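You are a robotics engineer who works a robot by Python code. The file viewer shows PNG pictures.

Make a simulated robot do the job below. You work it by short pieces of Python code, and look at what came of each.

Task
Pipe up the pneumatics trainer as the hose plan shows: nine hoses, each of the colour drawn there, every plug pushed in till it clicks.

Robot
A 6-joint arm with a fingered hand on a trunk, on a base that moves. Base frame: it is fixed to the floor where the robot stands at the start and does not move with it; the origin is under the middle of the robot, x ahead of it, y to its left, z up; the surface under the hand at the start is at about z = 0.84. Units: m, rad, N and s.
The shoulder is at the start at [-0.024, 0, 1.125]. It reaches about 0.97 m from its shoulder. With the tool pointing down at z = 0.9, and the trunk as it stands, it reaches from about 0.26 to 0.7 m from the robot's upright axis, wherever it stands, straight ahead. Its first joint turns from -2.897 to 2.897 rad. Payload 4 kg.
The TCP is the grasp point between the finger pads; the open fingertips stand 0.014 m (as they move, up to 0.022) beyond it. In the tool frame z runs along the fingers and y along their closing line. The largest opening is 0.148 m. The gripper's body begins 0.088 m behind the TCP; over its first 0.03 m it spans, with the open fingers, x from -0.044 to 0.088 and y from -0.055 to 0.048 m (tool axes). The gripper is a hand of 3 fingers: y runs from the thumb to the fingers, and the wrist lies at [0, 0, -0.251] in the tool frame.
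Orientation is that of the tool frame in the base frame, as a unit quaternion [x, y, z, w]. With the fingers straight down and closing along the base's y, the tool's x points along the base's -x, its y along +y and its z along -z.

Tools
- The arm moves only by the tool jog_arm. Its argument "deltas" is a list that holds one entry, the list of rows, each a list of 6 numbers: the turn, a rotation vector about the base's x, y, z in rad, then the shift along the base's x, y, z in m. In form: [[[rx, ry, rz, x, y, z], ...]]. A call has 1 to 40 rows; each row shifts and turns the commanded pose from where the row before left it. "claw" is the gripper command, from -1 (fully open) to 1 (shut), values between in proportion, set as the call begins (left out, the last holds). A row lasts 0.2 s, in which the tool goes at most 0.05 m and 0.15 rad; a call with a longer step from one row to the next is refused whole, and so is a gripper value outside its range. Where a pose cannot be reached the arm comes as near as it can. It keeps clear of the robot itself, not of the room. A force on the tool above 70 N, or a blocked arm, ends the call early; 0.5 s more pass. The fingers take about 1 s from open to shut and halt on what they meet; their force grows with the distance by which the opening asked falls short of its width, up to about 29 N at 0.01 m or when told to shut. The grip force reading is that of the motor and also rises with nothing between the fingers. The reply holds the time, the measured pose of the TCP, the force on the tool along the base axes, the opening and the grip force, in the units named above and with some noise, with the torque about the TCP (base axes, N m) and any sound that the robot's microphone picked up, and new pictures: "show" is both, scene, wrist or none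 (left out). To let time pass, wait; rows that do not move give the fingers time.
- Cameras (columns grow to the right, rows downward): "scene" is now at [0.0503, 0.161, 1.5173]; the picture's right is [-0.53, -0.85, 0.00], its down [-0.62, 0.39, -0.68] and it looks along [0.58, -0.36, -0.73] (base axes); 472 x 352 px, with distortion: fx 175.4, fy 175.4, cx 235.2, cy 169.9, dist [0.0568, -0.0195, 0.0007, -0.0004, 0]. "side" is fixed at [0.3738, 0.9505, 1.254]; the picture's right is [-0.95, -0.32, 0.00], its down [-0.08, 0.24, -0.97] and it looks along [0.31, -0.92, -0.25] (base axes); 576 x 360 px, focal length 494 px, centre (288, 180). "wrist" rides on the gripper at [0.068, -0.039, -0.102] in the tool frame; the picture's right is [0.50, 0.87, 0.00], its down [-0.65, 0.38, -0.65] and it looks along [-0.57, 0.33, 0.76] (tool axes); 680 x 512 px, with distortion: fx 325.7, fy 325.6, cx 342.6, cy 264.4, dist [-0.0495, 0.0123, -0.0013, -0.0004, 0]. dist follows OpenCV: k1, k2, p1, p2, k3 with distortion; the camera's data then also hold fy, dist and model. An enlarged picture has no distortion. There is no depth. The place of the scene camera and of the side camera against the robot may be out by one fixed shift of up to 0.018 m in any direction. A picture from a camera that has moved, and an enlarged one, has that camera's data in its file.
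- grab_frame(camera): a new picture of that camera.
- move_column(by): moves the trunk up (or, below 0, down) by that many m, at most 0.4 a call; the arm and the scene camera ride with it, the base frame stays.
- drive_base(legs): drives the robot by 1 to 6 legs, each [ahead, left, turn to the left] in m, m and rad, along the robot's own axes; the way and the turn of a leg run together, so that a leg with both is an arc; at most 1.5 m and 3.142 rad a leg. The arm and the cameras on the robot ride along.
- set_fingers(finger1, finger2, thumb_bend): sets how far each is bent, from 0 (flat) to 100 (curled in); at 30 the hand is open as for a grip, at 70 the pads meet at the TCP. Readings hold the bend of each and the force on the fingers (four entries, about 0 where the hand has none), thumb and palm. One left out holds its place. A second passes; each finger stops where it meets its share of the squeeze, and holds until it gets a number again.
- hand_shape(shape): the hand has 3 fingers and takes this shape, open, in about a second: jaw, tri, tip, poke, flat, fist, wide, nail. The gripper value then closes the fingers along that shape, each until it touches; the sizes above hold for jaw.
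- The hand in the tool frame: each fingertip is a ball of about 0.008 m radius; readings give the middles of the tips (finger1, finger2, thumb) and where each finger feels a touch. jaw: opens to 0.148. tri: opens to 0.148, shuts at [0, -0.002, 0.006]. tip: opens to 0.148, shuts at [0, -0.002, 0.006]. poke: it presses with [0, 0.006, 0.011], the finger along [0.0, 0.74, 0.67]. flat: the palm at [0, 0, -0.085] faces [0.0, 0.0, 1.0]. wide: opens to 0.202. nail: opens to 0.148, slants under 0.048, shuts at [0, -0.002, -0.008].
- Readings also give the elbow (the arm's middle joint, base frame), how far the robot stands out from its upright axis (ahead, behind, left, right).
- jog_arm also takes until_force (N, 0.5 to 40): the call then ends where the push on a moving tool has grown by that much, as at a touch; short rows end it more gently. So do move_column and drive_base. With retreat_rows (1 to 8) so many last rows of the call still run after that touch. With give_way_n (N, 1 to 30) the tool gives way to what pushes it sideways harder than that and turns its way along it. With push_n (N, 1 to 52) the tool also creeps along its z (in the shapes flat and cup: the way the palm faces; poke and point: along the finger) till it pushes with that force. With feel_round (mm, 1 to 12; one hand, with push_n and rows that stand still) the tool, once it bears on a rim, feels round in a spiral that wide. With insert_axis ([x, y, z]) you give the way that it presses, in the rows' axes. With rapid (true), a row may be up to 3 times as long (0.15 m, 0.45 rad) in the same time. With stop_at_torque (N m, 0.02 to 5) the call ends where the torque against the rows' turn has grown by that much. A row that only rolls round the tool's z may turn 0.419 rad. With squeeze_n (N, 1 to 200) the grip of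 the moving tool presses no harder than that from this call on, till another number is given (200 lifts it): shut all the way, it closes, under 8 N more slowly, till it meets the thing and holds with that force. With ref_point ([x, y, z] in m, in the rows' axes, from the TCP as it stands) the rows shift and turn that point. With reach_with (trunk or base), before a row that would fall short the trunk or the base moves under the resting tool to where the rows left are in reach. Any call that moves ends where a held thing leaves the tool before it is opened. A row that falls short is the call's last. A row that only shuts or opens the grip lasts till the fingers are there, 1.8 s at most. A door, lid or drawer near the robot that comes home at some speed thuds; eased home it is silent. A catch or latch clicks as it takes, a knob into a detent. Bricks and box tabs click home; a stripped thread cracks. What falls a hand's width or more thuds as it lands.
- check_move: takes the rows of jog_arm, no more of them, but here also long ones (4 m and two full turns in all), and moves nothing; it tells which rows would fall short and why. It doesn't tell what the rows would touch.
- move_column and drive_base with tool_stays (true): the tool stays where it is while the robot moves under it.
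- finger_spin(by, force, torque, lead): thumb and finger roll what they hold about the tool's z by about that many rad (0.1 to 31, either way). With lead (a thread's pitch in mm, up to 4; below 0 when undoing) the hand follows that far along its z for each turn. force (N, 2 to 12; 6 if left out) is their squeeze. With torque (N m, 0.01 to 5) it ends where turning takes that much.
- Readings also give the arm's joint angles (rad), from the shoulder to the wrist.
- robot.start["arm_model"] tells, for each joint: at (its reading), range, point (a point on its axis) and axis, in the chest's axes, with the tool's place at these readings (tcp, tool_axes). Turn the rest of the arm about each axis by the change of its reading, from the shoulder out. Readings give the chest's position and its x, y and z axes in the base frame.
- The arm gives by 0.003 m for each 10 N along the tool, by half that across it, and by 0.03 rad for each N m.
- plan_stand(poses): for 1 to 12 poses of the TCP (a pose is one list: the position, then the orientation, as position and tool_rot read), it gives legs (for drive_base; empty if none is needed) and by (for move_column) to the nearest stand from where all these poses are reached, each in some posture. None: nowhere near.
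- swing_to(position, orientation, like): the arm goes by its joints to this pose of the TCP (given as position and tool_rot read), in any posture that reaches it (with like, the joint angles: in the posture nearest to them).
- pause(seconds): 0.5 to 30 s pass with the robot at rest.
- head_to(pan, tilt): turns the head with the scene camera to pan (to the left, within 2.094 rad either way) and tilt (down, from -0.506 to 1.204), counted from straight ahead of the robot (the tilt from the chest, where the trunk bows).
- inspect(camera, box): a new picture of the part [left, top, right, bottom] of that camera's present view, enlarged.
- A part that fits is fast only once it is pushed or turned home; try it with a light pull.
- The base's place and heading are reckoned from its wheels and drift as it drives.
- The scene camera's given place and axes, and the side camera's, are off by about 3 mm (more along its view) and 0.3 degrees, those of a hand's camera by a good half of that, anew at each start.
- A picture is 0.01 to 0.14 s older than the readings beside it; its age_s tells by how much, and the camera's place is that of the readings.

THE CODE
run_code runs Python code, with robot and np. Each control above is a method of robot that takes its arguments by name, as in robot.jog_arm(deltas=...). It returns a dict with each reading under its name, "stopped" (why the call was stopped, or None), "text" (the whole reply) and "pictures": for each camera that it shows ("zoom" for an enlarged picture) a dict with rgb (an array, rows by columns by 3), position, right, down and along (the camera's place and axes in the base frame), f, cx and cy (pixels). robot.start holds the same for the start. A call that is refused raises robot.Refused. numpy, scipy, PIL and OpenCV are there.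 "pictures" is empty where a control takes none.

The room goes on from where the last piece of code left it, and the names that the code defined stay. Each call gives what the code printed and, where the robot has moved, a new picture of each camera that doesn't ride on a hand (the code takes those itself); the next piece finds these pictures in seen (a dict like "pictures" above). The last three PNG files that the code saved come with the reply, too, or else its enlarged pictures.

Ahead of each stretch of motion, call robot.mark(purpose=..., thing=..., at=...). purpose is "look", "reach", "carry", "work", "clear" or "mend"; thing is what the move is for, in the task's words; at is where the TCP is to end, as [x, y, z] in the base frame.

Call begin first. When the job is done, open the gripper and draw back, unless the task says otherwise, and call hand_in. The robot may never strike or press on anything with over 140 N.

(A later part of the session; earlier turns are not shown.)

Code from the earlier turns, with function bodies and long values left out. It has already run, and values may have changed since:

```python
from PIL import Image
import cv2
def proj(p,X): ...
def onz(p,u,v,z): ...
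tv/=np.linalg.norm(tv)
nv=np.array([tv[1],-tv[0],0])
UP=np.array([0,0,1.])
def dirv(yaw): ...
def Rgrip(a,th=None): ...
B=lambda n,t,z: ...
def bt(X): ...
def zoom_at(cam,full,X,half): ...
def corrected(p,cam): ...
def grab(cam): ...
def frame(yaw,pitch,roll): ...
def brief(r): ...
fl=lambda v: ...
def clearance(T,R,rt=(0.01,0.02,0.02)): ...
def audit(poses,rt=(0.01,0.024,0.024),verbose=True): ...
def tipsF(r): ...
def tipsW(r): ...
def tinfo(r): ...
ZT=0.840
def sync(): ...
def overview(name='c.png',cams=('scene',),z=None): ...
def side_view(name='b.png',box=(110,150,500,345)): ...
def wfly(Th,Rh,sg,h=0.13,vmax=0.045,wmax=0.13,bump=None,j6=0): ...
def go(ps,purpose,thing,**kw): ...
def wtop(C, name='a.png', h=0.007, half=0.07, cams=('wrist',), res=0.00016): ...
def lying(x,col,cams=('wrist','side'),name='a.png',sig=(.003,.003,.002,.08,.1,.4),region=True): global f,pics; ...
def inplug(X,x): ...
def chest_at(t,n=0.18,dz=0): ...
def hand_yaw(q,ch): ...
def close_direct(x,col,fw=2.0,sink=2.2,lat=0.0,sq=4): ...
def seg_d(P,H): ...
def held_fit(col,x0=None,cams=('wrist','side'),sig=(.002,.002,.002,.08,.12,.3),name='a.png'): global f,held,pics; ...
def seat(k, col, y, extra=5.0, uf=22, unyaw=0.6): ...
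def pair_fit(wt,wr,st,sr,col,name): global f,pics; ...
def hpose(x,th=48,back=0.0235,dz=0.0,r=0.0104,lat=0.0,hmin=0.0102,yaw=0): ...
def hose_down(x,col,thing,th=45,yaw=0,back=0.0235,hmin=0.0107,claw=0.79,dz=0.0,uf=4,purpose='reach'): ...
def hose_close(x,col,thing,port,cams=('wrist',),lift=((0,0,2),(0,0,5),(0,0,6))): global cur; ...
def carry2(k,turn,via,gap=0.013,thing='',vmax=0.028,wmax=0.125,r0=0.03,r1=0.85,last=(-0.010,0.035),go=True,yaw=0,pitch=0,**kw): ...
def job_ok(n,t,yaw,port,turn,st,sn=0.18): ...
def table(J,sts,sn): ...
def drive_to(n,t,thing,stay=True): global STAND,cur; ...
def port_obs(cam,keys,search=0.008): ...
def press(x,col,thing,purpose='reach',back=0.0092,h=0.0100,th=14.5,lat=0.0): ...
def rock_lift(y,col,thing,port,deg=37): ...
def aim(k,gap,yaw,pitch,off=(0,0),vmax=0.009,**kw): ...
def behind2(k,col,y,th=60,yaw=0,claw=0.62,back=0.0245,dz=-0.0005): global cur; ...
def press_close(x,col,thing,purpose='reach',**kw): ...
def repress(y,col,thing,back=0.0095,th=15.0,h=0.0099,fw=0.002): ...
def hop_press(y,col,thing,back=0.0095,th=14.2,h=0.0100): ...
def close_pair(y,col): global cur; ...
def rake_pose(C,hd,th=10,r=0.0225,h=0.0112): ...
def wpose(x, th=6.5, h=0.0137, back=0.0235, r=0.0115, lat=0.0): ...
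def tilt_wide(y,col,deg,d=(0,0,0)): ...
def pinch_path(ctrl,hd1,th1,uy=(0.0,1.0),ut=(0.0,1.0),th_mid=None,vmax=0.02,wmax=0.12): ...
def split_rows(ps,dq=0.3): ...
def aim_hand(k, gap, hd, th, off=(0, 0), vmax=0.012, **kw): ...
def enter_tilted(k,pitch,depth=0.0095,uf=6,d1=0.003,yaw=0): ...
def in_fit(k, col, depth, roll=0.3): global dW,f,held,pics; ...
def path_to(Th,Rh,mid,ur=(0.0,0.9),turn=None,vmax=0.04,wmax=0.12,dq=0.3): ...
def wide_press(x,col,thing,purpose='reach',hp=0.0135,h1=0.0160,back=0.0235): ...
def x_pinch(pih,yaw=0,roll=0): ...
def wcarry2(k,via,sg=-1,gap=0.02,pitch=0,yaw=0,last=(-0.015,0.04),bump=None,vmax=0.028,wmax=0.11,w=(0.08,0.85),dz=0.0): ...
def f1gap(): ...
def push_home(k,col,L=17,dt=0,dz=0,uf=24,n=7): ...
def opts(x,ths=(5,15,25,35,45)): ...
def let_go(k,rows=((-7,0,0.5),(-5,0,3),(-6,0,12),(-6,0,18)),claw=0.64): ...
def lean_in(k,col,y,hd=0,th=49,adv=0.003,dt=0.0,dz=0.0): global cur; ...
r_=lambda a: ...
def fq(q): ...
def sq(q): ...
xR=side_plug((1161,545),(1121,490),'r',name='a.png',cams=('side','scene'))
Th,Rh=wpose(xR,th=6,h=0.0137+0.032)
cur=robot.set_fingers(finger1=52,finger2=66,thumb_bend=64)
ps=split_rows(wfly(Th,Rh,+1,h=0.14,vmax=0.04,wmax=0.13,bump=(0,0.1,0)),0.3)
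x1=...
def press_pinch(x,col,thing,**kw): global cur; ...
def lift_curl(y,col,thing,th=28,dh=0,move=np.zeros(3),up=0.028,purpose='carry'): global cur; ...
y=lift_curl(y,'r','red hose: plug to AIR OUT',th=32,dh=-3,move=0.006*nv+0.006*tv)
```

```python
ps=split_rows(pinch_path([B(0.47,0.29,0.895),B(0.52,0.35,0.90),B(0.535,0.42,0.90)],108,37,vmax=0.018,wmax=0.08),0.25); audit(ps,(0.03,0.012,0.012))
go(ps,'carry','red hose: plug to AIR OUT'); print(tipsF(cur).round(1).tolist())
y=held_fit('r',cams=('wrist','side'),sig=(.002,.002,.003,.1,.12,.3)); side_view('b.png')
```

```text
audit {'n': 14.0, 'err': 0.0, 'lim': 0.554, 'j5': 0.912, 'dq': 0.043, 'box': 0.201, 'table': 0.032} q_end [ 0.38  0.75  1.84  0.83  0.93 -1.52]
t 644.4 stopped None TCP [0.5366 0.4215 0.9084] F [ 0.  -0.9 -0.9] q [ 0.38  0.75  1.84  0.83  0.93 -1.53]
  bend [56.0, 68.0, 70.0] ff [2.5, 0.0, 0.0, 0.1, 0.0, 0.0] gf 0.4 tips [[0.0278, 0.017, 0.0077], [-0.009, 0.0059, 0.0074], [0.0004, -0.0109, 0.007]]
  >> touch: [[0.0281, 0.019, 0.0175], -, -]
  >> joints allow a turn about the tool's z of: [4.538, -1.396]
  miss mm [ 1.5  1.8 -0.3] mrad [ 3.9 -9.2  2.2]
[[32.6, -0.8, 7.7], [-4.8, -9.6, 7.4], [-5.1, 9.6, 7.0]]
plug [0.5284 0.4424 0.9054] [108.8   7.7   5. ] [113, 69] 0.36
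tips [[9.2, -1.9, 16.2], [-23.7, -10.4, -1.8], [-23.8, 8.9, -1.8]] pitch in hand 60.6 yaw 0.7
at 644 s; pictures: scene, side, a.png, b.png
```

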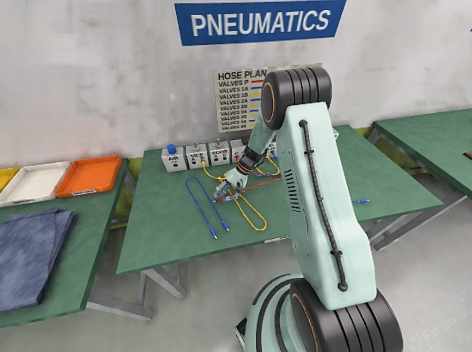

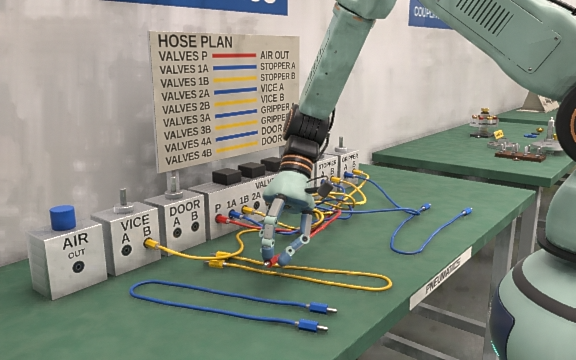

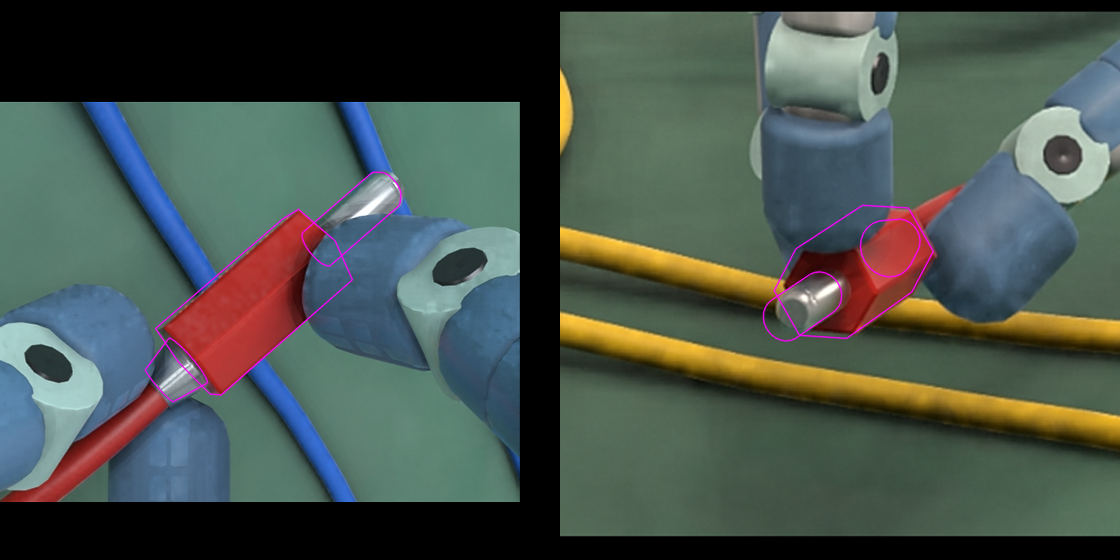

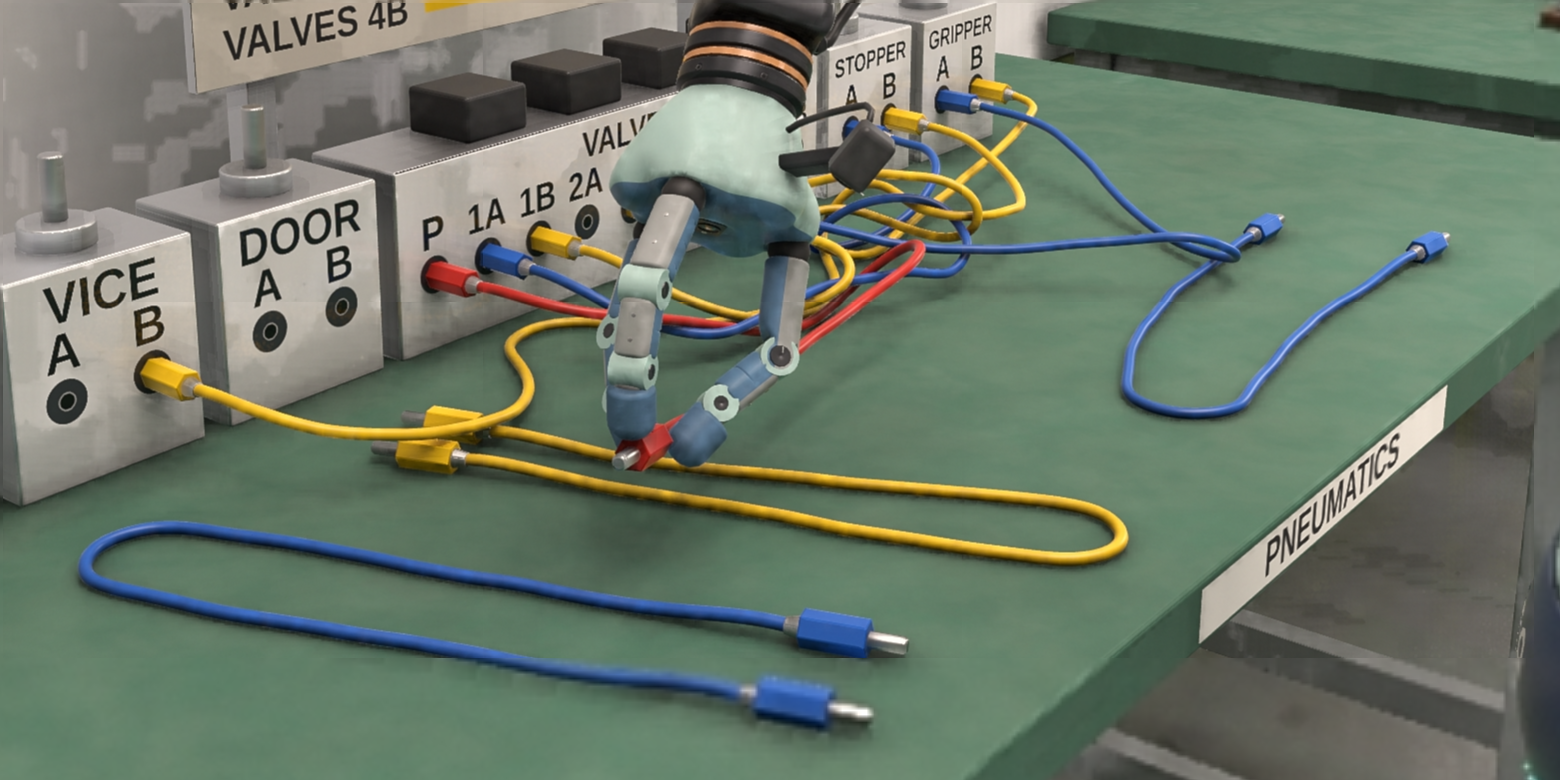

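```python
ps=split_rows(pinch_path([B(0.555,0.50,0.90),B(0.585,0.59,0.90)],100,38,vmax=0.02,wmax=0.08),0.25); audit(ps,(0.03,0.012,0.012))
go(ps,'carry','red hose: plug to AIR OUT',until_force=6); print(tipsF(cur).round(1).tolist())
y=held_fit('r',cams=('wrist',),sig=(.002,.002,.003,.1,.12,.3)); side_view('b.png'); overview('c.png');
```

```text
audit {'n': 11.0, 'err': 0.0, 'lim': 0.735, 'j5': 0.82, 'dq': 0.038, 'box': 0.155, 'table': 0.05} q_end [ 0.08  0.83  1.64  1.    0.82 -1.22]
t 651.9 stopped None TCP [0.5852 0.588  0.9087] F [ 1.1 -3.7 -0.3] q [ 0.08  0.83  1.63  0.99  0.82 -1.21]
  bend [57.0, 68.0, 70.0] ff [1.8, 0.0, 0.0, 0.0, 0.0, 0.0] gf 1.1 tips [[0.0277, 0.0162, 0.0079], [-0.009, 0.0046, 0.0074], [0.0004, -0.0109, 0.007]]
  >> touch: [[0.0286, 0.0139, 0.0167], -, -]
  >> joints allow a turn about the tool's z of: [4.189, -1.745]
  miss mm [ 0.1 -1.5 -0. ] mrad [-6.5 -0.9  5.3]
[[32.1, -0.2, 7.9], [-5.5, -8.5, 7.4], [-5.1, 9.6, 7.0]]
plug [0.5797 0.6102 0.9038] [102.9   6.   40.1] [114] 0.22
tips [[9.3, -1.7, 17.7], [-23.3, -8.6, -1.6], [-22.3, 9.5, -1.2]] pitch in hand 58.3 yaw 2.6
at 652 s; pictures: scene, side, a.png, b.png, c.png
```

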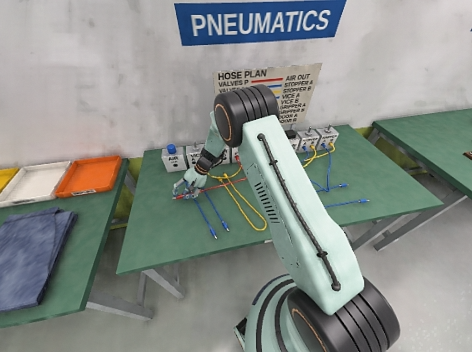

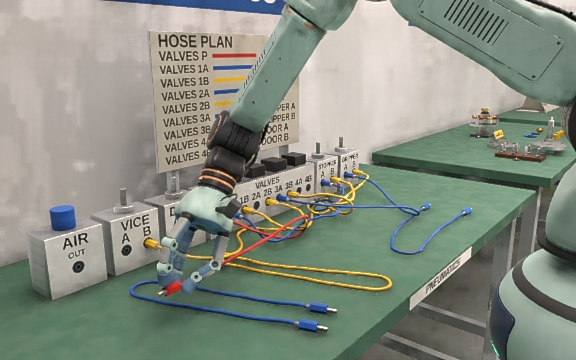

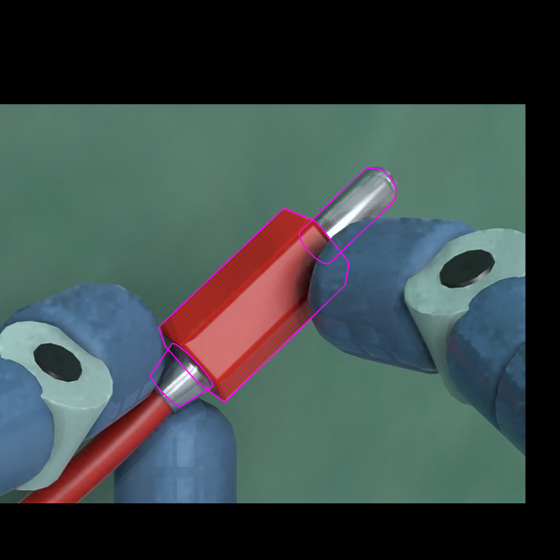

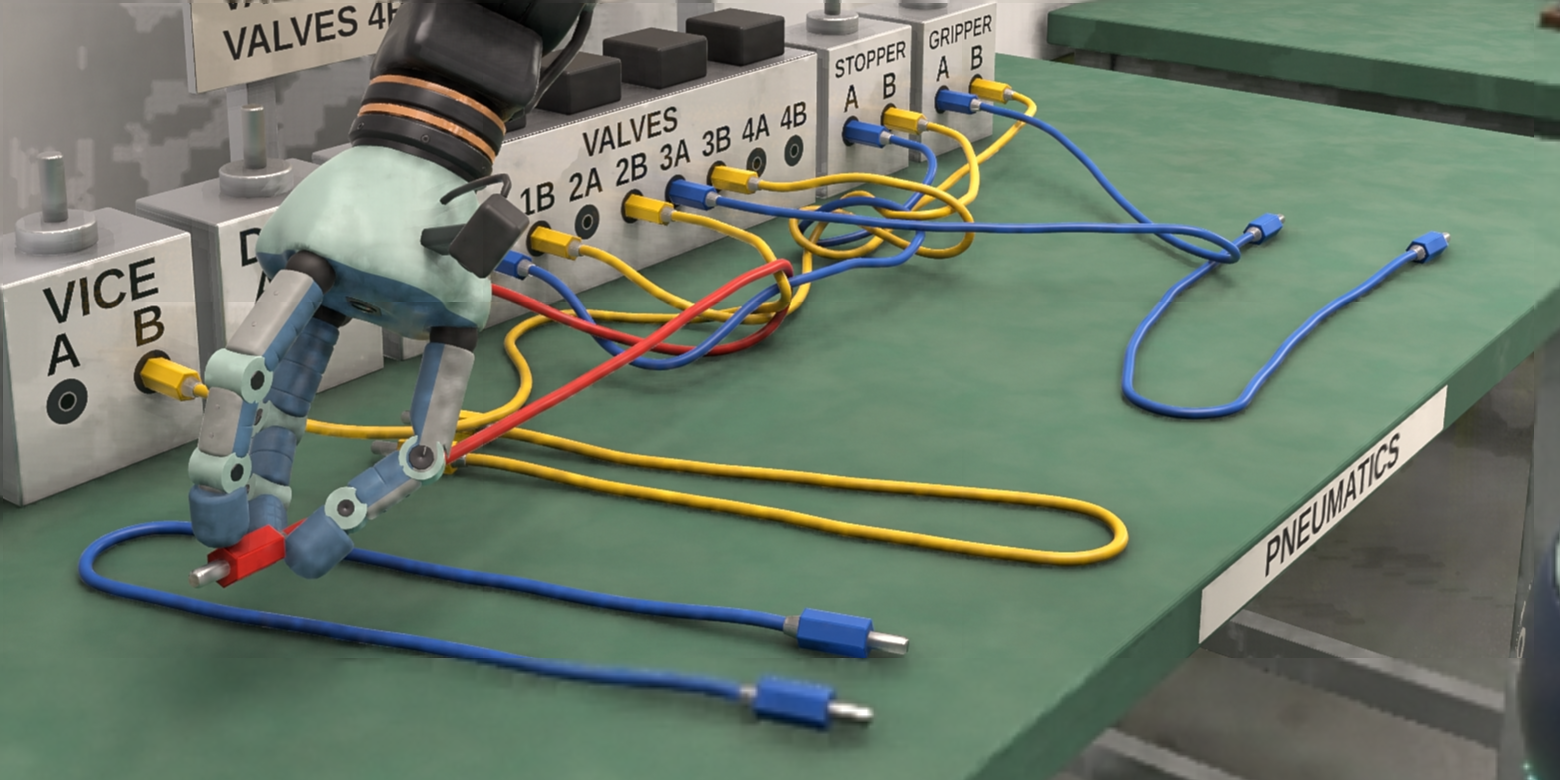

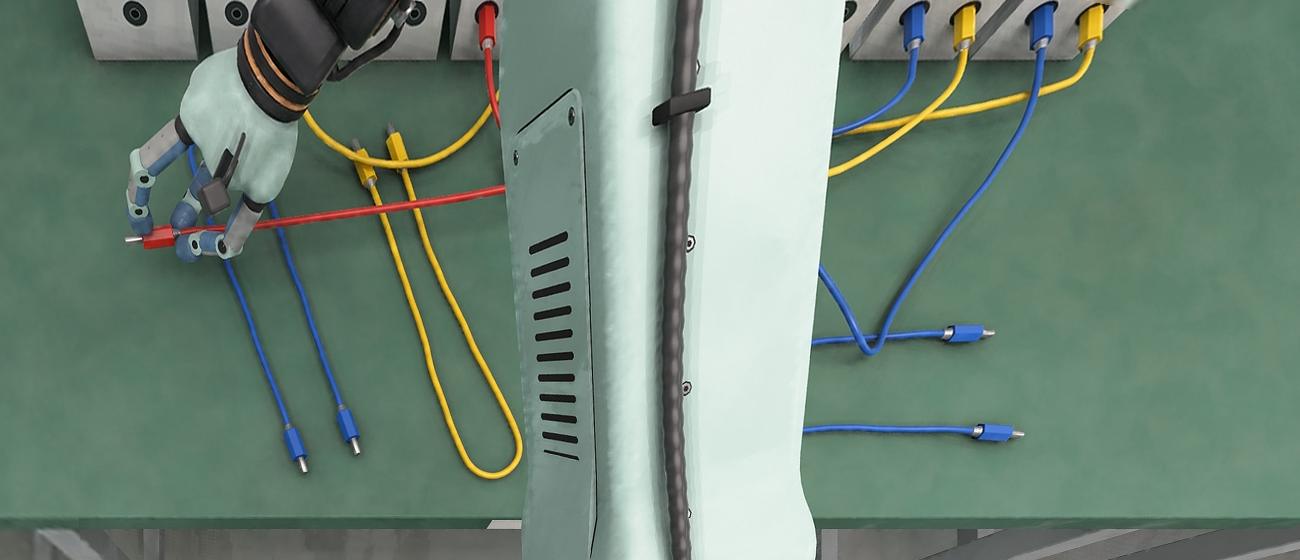

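```python
def tangle(C=(0.67,0.18,0.02),name='b.png',half=40):
    Dc=grab('side'); a=zoom_at('side',Dc,B(C[0],C[1],ZT+C[2]),half)['rgb']; Image.fromarray(cv2.resize(a,(1152,720),interpolation=cv2.INTER_CUBIC)).save(name)
tangle(); Image.fromarray(grab('wrist')['rgb']).save('a.png')
```

```text
at 652 s; pictures: b.png, a.png
```

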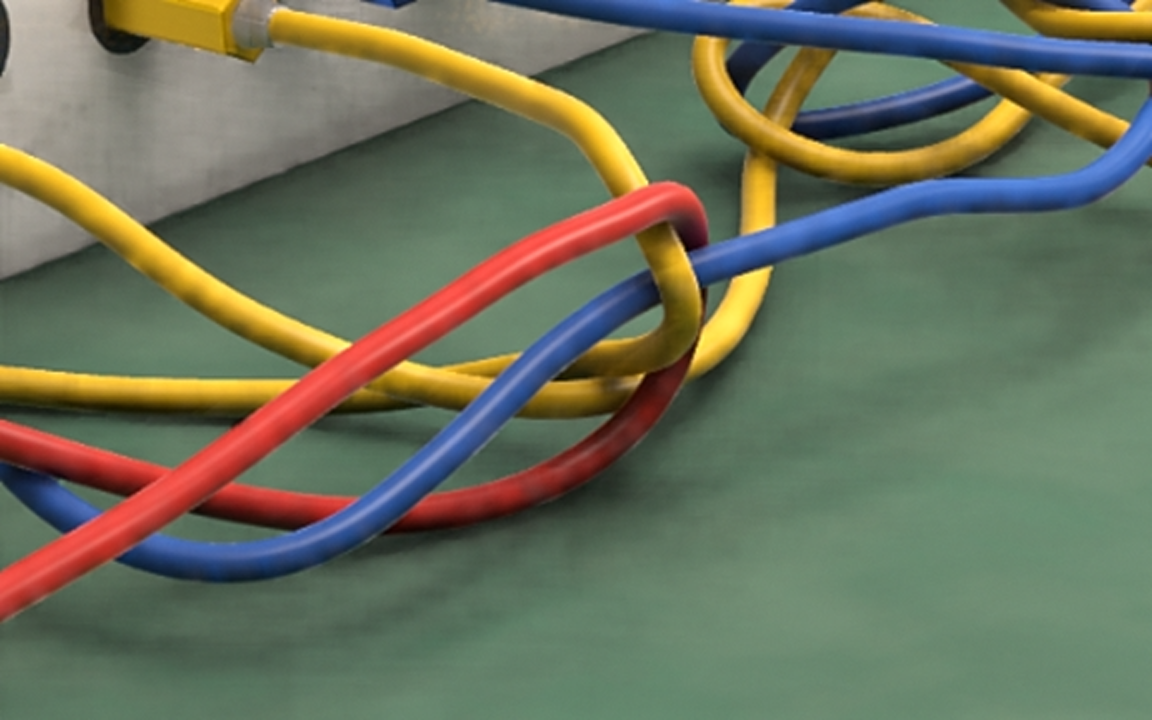

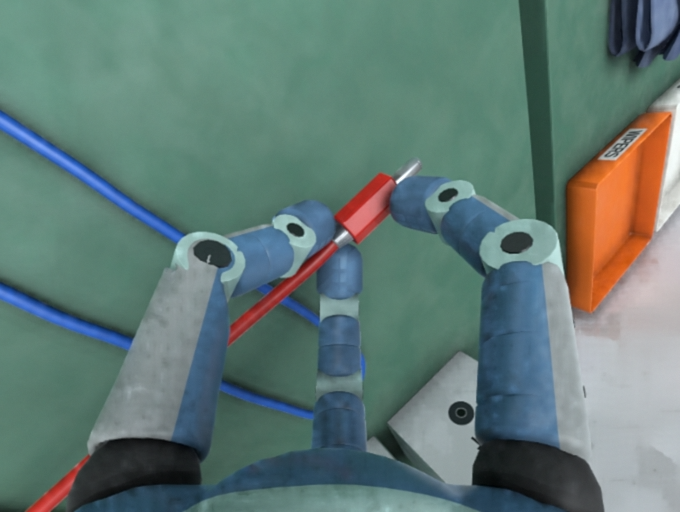

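```python
ps=split_rows(pinch_path([B(0.60,0.635,0.90),B(0.615,0.68,0.90)],97,38,vmax=0.008,wmax=0.08),0.25); audit(ps,(0.03,0.012,0.012))
go(ps,'carry','red hose: plug to AIR OUT',until_force=6); print(tipsF(cur).round(1).tolist()); tinfo(cur)
y=held_fit('r',cams=('wrist',),sig=(.002,.002,.003,.1,.12,.3)); side_view('b.png'); tangle(name='c.png',C=(0.68,0.21,0.02))
```

```text
audit {'n': 14.0, 'err': 0.0, 'lim': 0.94, 'j5': 0.793, 'dq': 0.021, 'box': 0.126, 'table': 0.05} q_end [-0.05  0.93  1.4   0.97  0.79 -0.97]
t 656.5 stopped None TCP [0.6153 0.6781 0.9092] F [ 0.4 -2.7 -0.8] q [-0.05  0.93  1.4   0.97  0.8  -0.96]
  bend [59.0, 70.0, 70.0] ff [1.1, 3.3, 0.0, 0.0, 0.5, 0.0] gf 2.7 tips [[0.0242, 0.0141, 0.0074], [-0.0096, -0.001, 0.0068], [0.0002, -0.0125, 0.0084]]
  >> touch: [[0.0207, 0.0117, 0.0117], [-0.005, 0.001, 0.0077], [0.0003, -0.0065, 0.0069]]
  >> joints allow a turn about the tool's z of: [3.84, -1.92]
  miss mm [-0.3 -1.7  0.3] mrad [0.7 5.  0.9]
[[28.0, -0.1, 7.4], [-8.8, -3.9, 6.8], [-6.1, 10.9, 8.4]]
  touch f1 [23.8  0.2 11.7] h 75.7
  touch f2 [-3.8 -3.4  7.7] h 61.8
  touch th [-3.   5.8  6.9] h 63.0
plug [0.6151 0.6943 0.9073] [97.  -2.3 53.8] [117] 0.29
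tips [[9.1, 1.2, 14.8], [-19.4, -2.5, -8.6], [-16.2, 12.4, -8.0]] pitch in hand 49.7 yaw 0.1
at 657 s; pictures: scene, side, a.png, b.png, c.png
```

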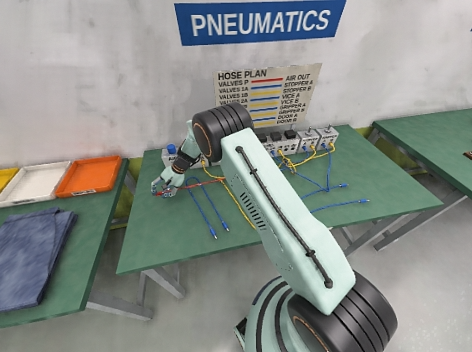

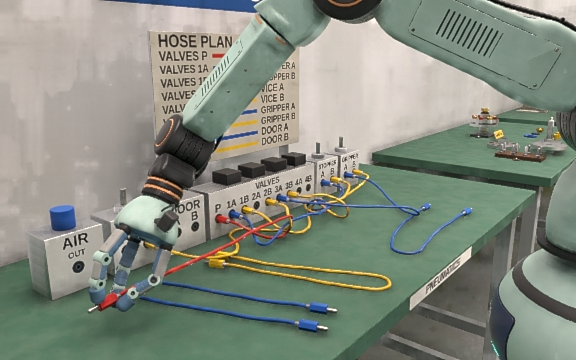

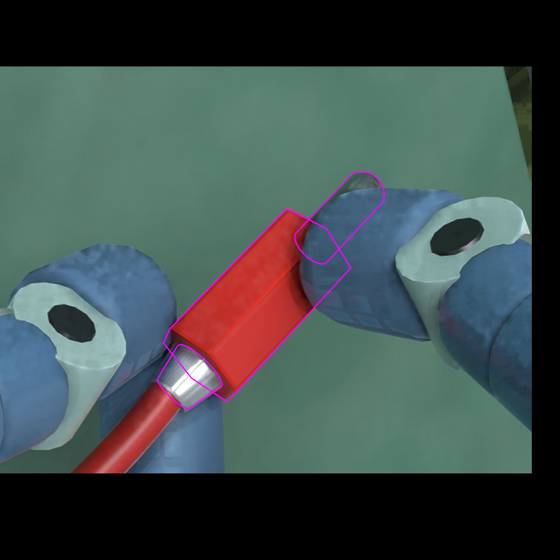

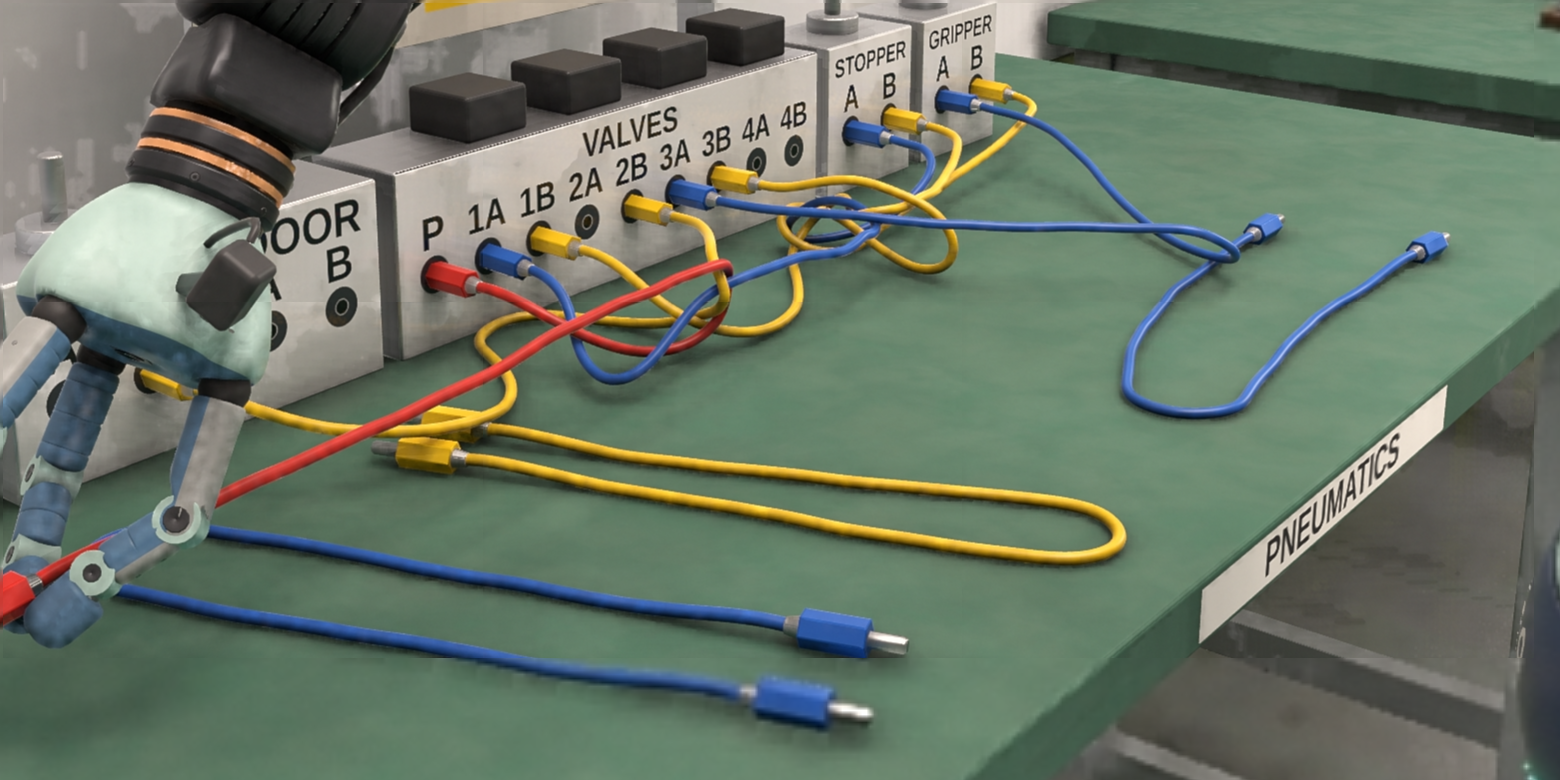

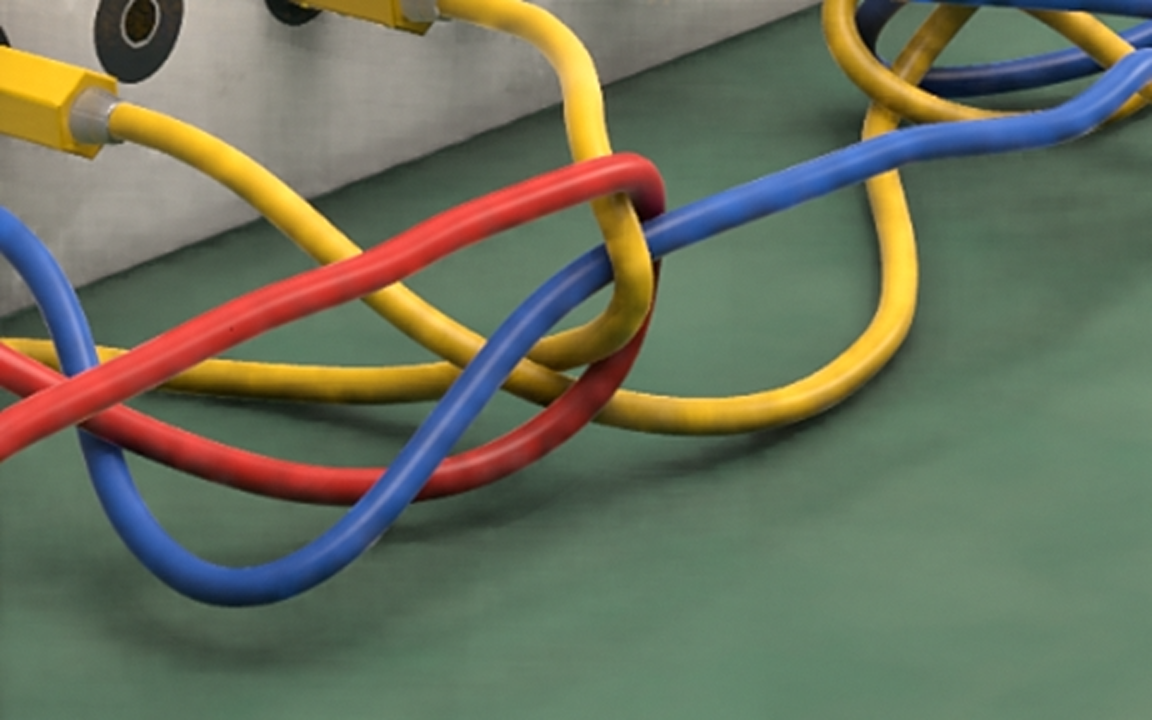

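```python
ps=split_rows(pinch_path([B(0.635,0.66,0.89),B(0.655,0.645,0.868),B(0.655,0.643,0.8535)],93,30,vmax=0.014,wmax=0.08),0.25); audit(ps,(0.03,0.012,0.012))
go(ps,'mend','red plug: lay it down to grip it anew'); print(tipsF(cur).round(1).tolist()); tinfo(cur)
y=held_fit('r',cams=('wrist','side'),sig=(.002,.002,.003,.1,.12,.3)); print(((tipsW(cur)[:,2]-ZT)*1e3).round(1))
```

```text
audit {'n': 7.0, 'err': 0.0, 'lim': 1.023, 'j5': 0.754, 'dq': 0.046, 'box': 0.087, 'table': 0.005} q_end [-0.02  1.04  1.25  0.76  0.75 -0.76]
t 657.7 stopped stopped in row 3: the held thing left the tool; the commanded pose is now the measured one TCP [0.6179 0.6775 0.9053] F [-0.8  0.4 -0.2] q [-0.05  0.94  1.39  0.96  0.79 -0.96]
  bend [59.0, 69.0, 70.0] ff [0.0, 0.1, 0.1, 0.0, 0.1, 0.1] gf 0.1 tips [[0.0242, 0.0141, 0.0074], [-0.008, 0.0049, 0.0073], [0.0002, -0.0087, 0.006]]
  >> joints allow a turn about the tool's z of: [3.84, -1.92]
  >> stopped in row 3: the held thing left the tool; the commanded pose is now the measured one
  miss mm [-40.4  31.7  41.5] mrad [133.4   7.9  63. ]
[[28.0, -0.1, 7.4], [-4.5, -8.2, 7.3], [-4.2, 7.6, 6.0]]
plug [0.6197 0.6895 0.9086] [102.1  20.9  54.9] [3, 9] 0.4
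tips [[16.8, 0.1, 1.8], [-14.9, -5.5, -7.1], [-13.6, 10.3, -6.4]] pitch in hand 73.5 yaw 5.2
[76.3 56.6 57.8]
at 658 s; pictures: scene, side, a.png
```

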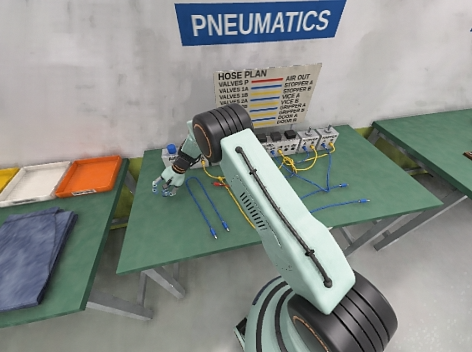

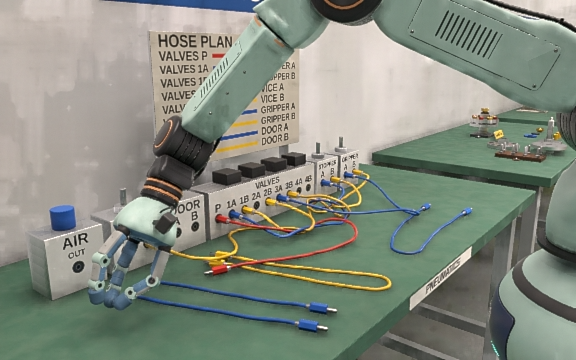

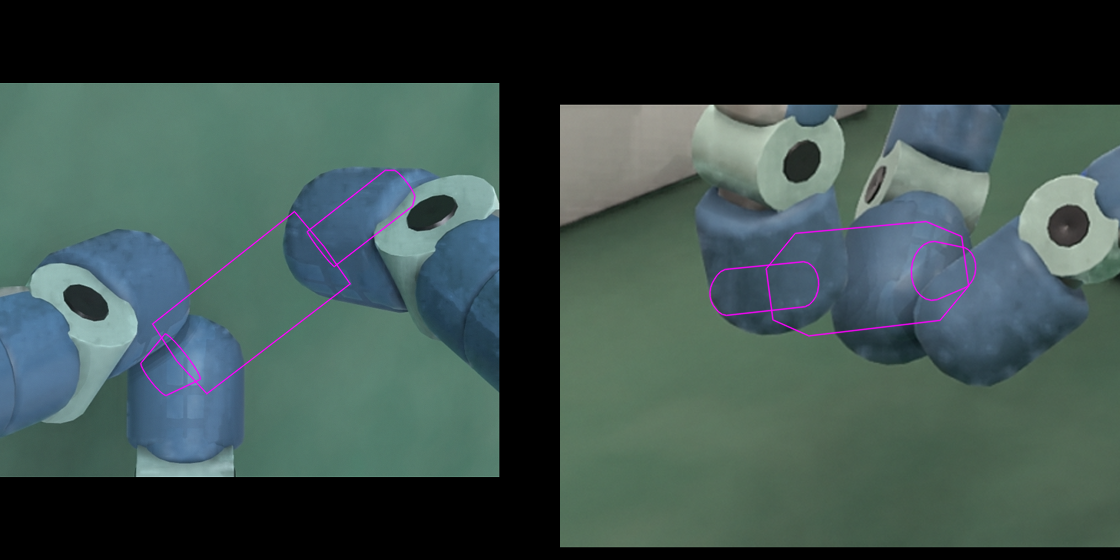

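```python
side_view('b.png'); tangle(name='c.png',C=(0.66,0.15,0.02),half=50); overview('a.png');
```

```text
at 658 s; pictures: b.png, c.png, a.png
```

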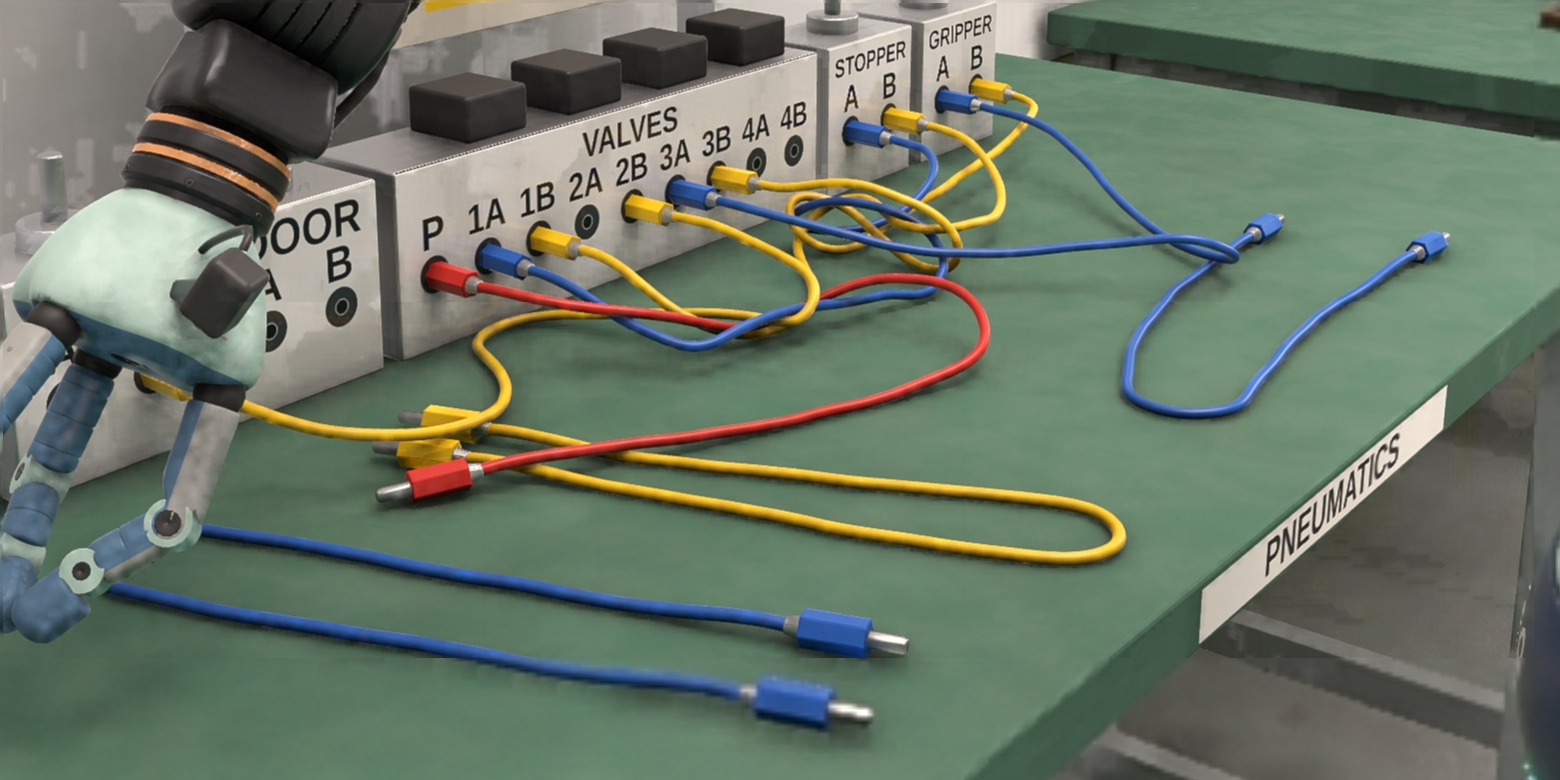

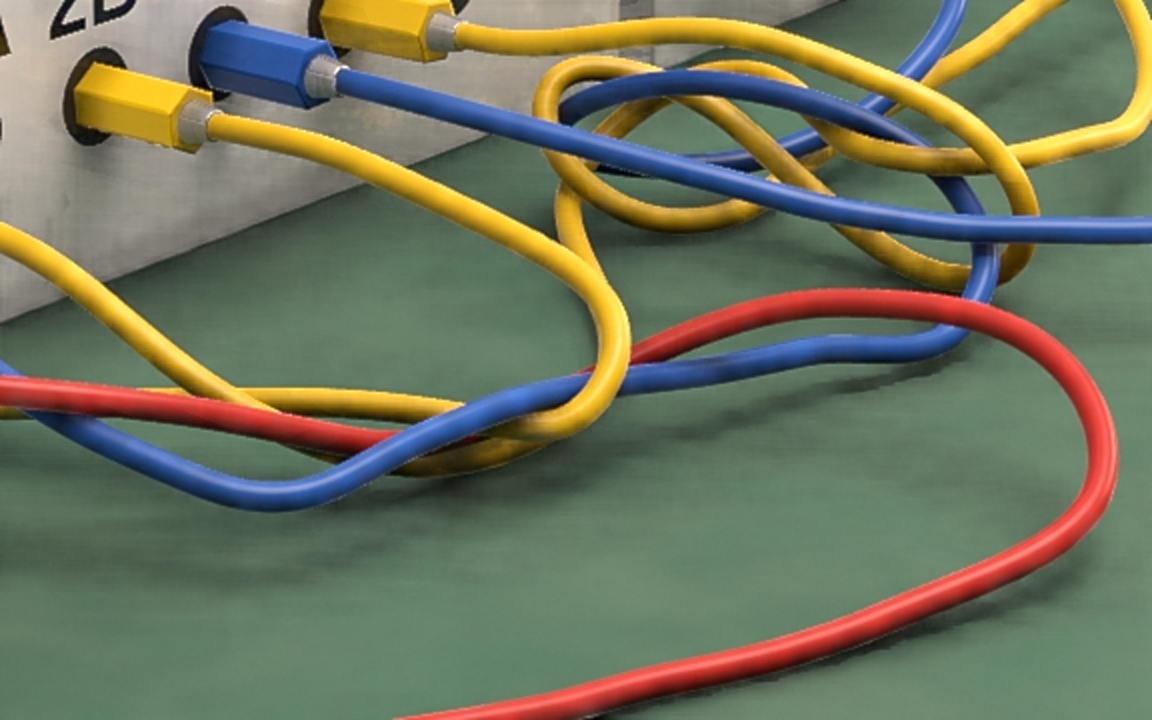

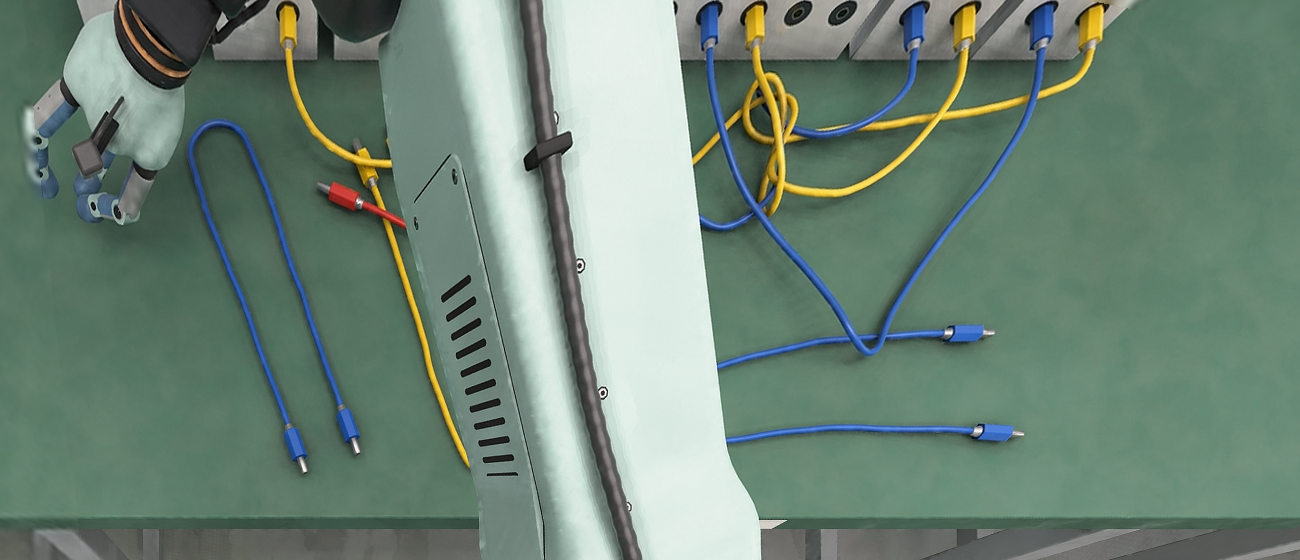

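```python
Rh=Rgrip(dirv(np.radians(62)),np.radians(18)); Th=B(0.722,0.287,0.925)
ps=path_to(Th,Rh,[B(0.63,0.60,0.95),B(0.69,0.36,0.96)],vmax=0.04); audit(ps,(0.022,0.022,0.022))
for z in (0.925,0.868): print(np.round(clearance(B(0.73,0.287,z),Rh,(0.022,0.022,0.022)),3))
if go(ps,'mend','red hose: draw it out from under the yellow hose',claw=0.6,squeeze_n=15):
    Wc=sync(); Image.fromarray(Wc['rgb']).resize((1360,1024)).save('a.png'); tangle(C=(0.72,0.27,0.03),name='b.png',half=40); print(tipsF(cur).round(1).tolist())
```

```text
audit {'n': 12.0, 'err': 0.0, 'lim': 0.967, 'j5': 0.695, 'dq': 0.067, 'box': 0.047, 'table': 0.052} q_end [ 0.48  0.85  1.38  0.47  0.78 -0.48]
[0.039 0.065]
[0.039 0.008]
t 660.6 stopped None TCP [0.7224 0.2865 0.9256] F [0.2 0.6 1. ] q [ 0.48  0.86  1.38  0.47  0.79 -0.48]
  bend [62.0, 62.0, 62.0] ff [0.0, 0.1, 0.0, 0.1, 0.0, 0.0] gf 0.1 tips [[0.0194, 0.0107, 0.0056], [-0.0202, 0.0113, 0.0061], [-0.0001, -0.0225, 0.0056]]
  >> joints allow a turn about the tool's z of: [3.491, -2.443]
  miss mm [ 0.4 -0.5  0.6] mrad [3.5 4.1 2.2]
[[22.2, 0.4, 5.6], [-11.8, -19.9, 6.1], [-11.3, 19.4, 5.6]]
at 661 s; pictures: scene, side, a.png, b.png
```

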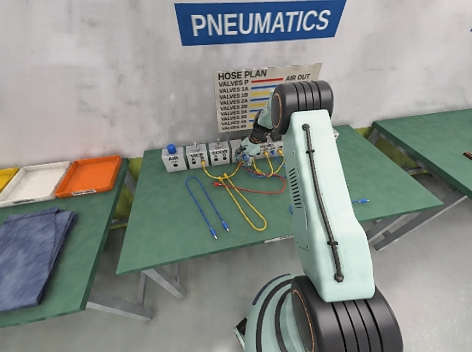

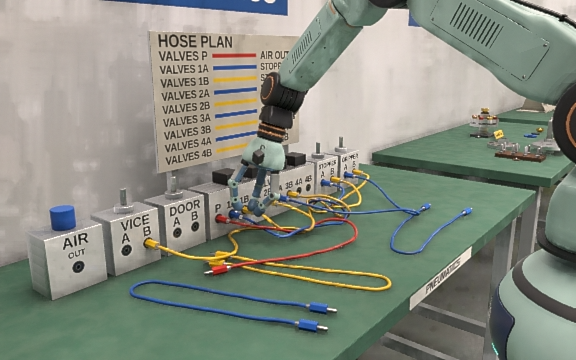

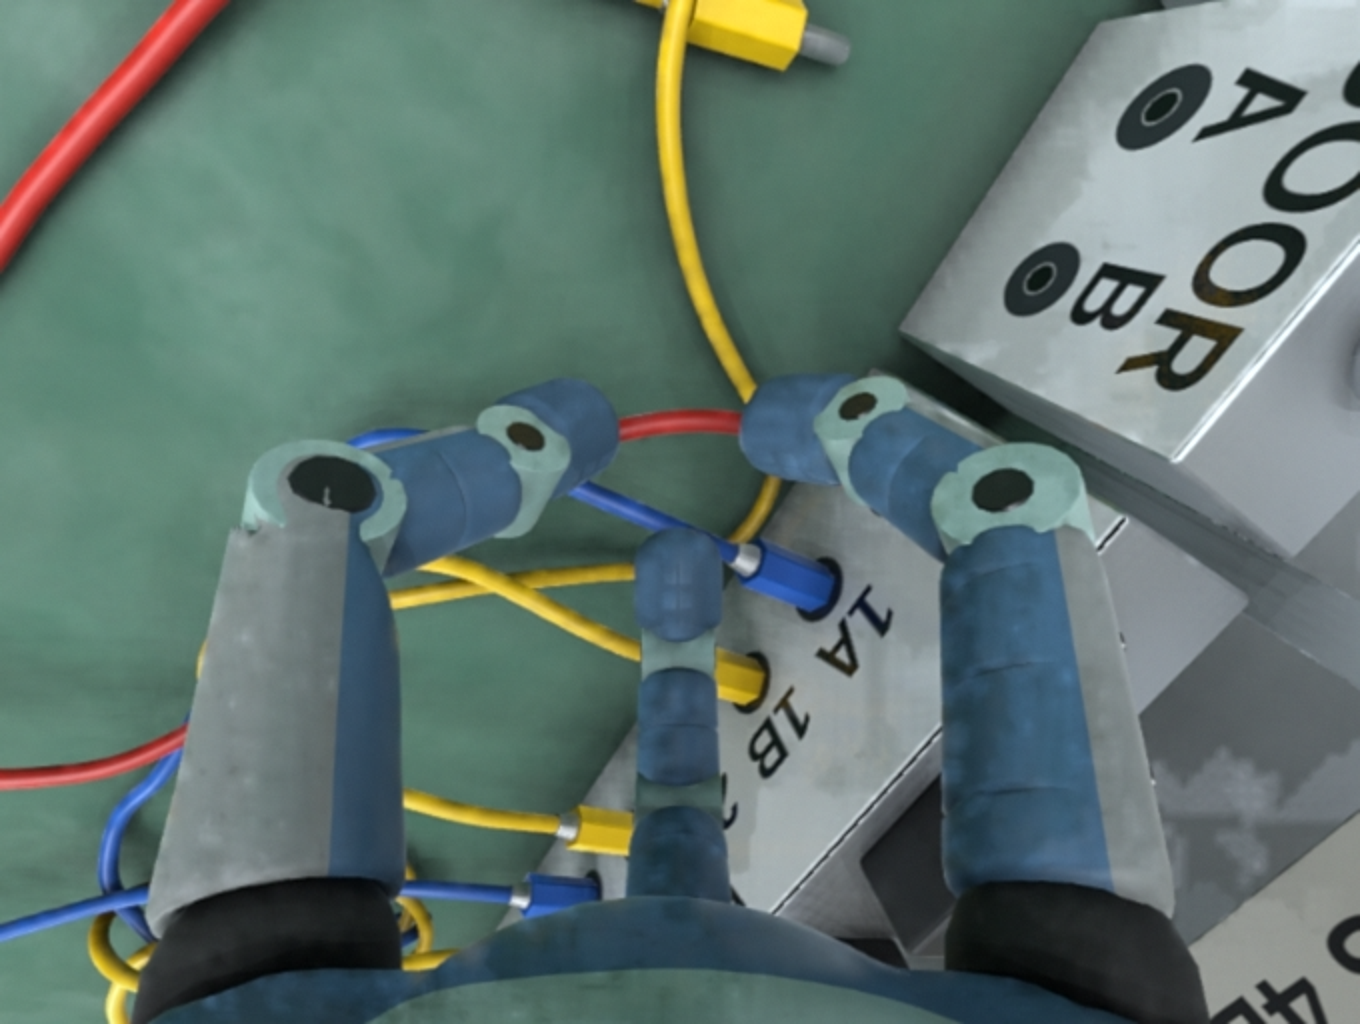

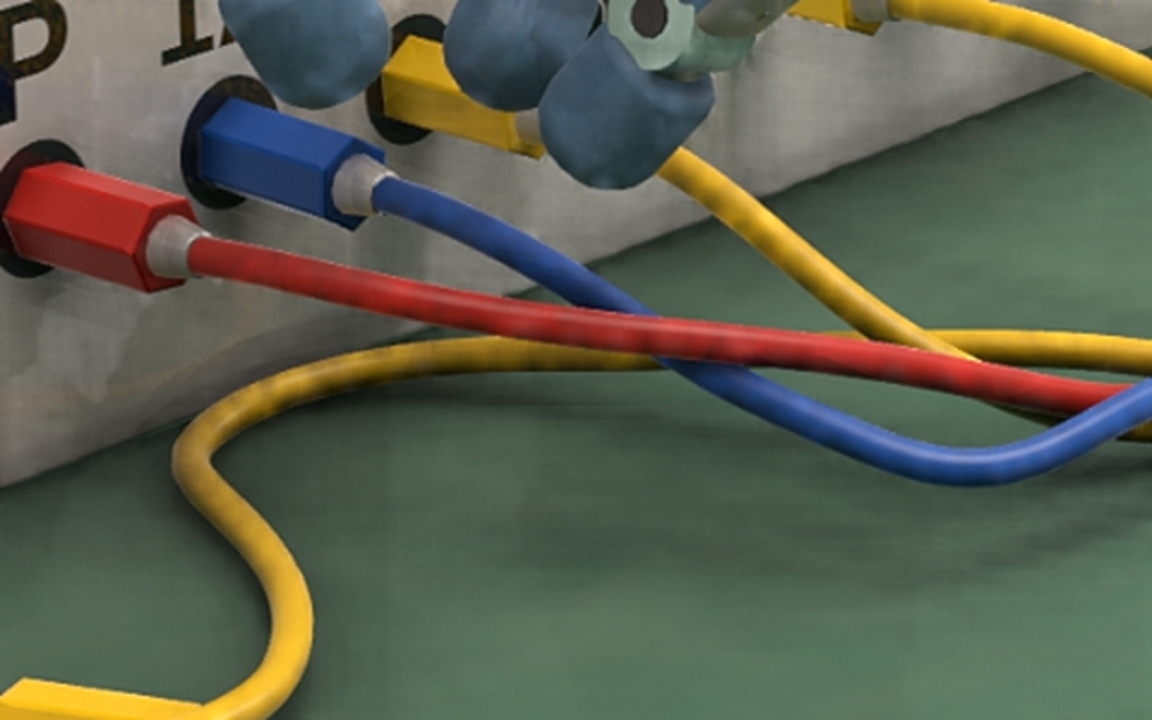

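```python
Dc=grab('side'); ps_=corrected(zoom_at('side',Dc,B(0.72,0.27,ZT+0.03),40),'side'); print(ps_['rgb'].shape); Wc=grab('wrist')
def tri_curve(Wc,px,ps_,poly,scale):
    poly=np.array(poly,float)/scale; u=np.linspace(0,len(poly)-1,400); pl=np.c_[np.interp(u,range(len(poly)),poly[:,0]),np.interp(u,range(len(poly)),poly[:,1])]; out=[]
    for p in px:
        Xs=np.array([onz(Wc,p[0],p[1],ZT+h) for h in np.arange(0,0.06,0.0005)]); uv=proj(ps_,Xs); d=np.linalg.norm(uv[:,None]-pl[None],axis=2).min(1); out.append(np.r_[bt(Xs[d.argmin()]),d.min()])
    o=np.array(out); o[:,2]-=ZT; return o.round(4)
red=[(200,255),(350,285),(500,315),(650,337),(800,352),(950,372),(1100,398)]; blue=[(385,192),(470,222),(560,270),(650,330),(750,392),(850,440),(950,465),(1050,445)]
print(tri_curve(Wc,[(370,211),(345,211),(312,215)],ps_,red,2)); print(tri_curve(Wc,[(360,275),(330,262),(290,245),(200,217),(180,221)],ps_,blue,2))
```

```text
(360, 576, 3)
[[0.7476 0.2981 0.0445 0.6998]
 [0.7356 0.2919 0.043  0.5956]
 [0.7219 0.2816 0.0395 0.6013]]
[[0.7651 0.261  0.0435 0.2264]
 [0.7443 0.2611 0.0415 0.2215]
 [0.7209 0.2589 0.034  0.0618]
 [0.6731 0.2496 0.02   0.2438]
 [0.6646 0.2428 0.019  0.2825]]
at 661 s; pictures: 3562_zoom.png
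```

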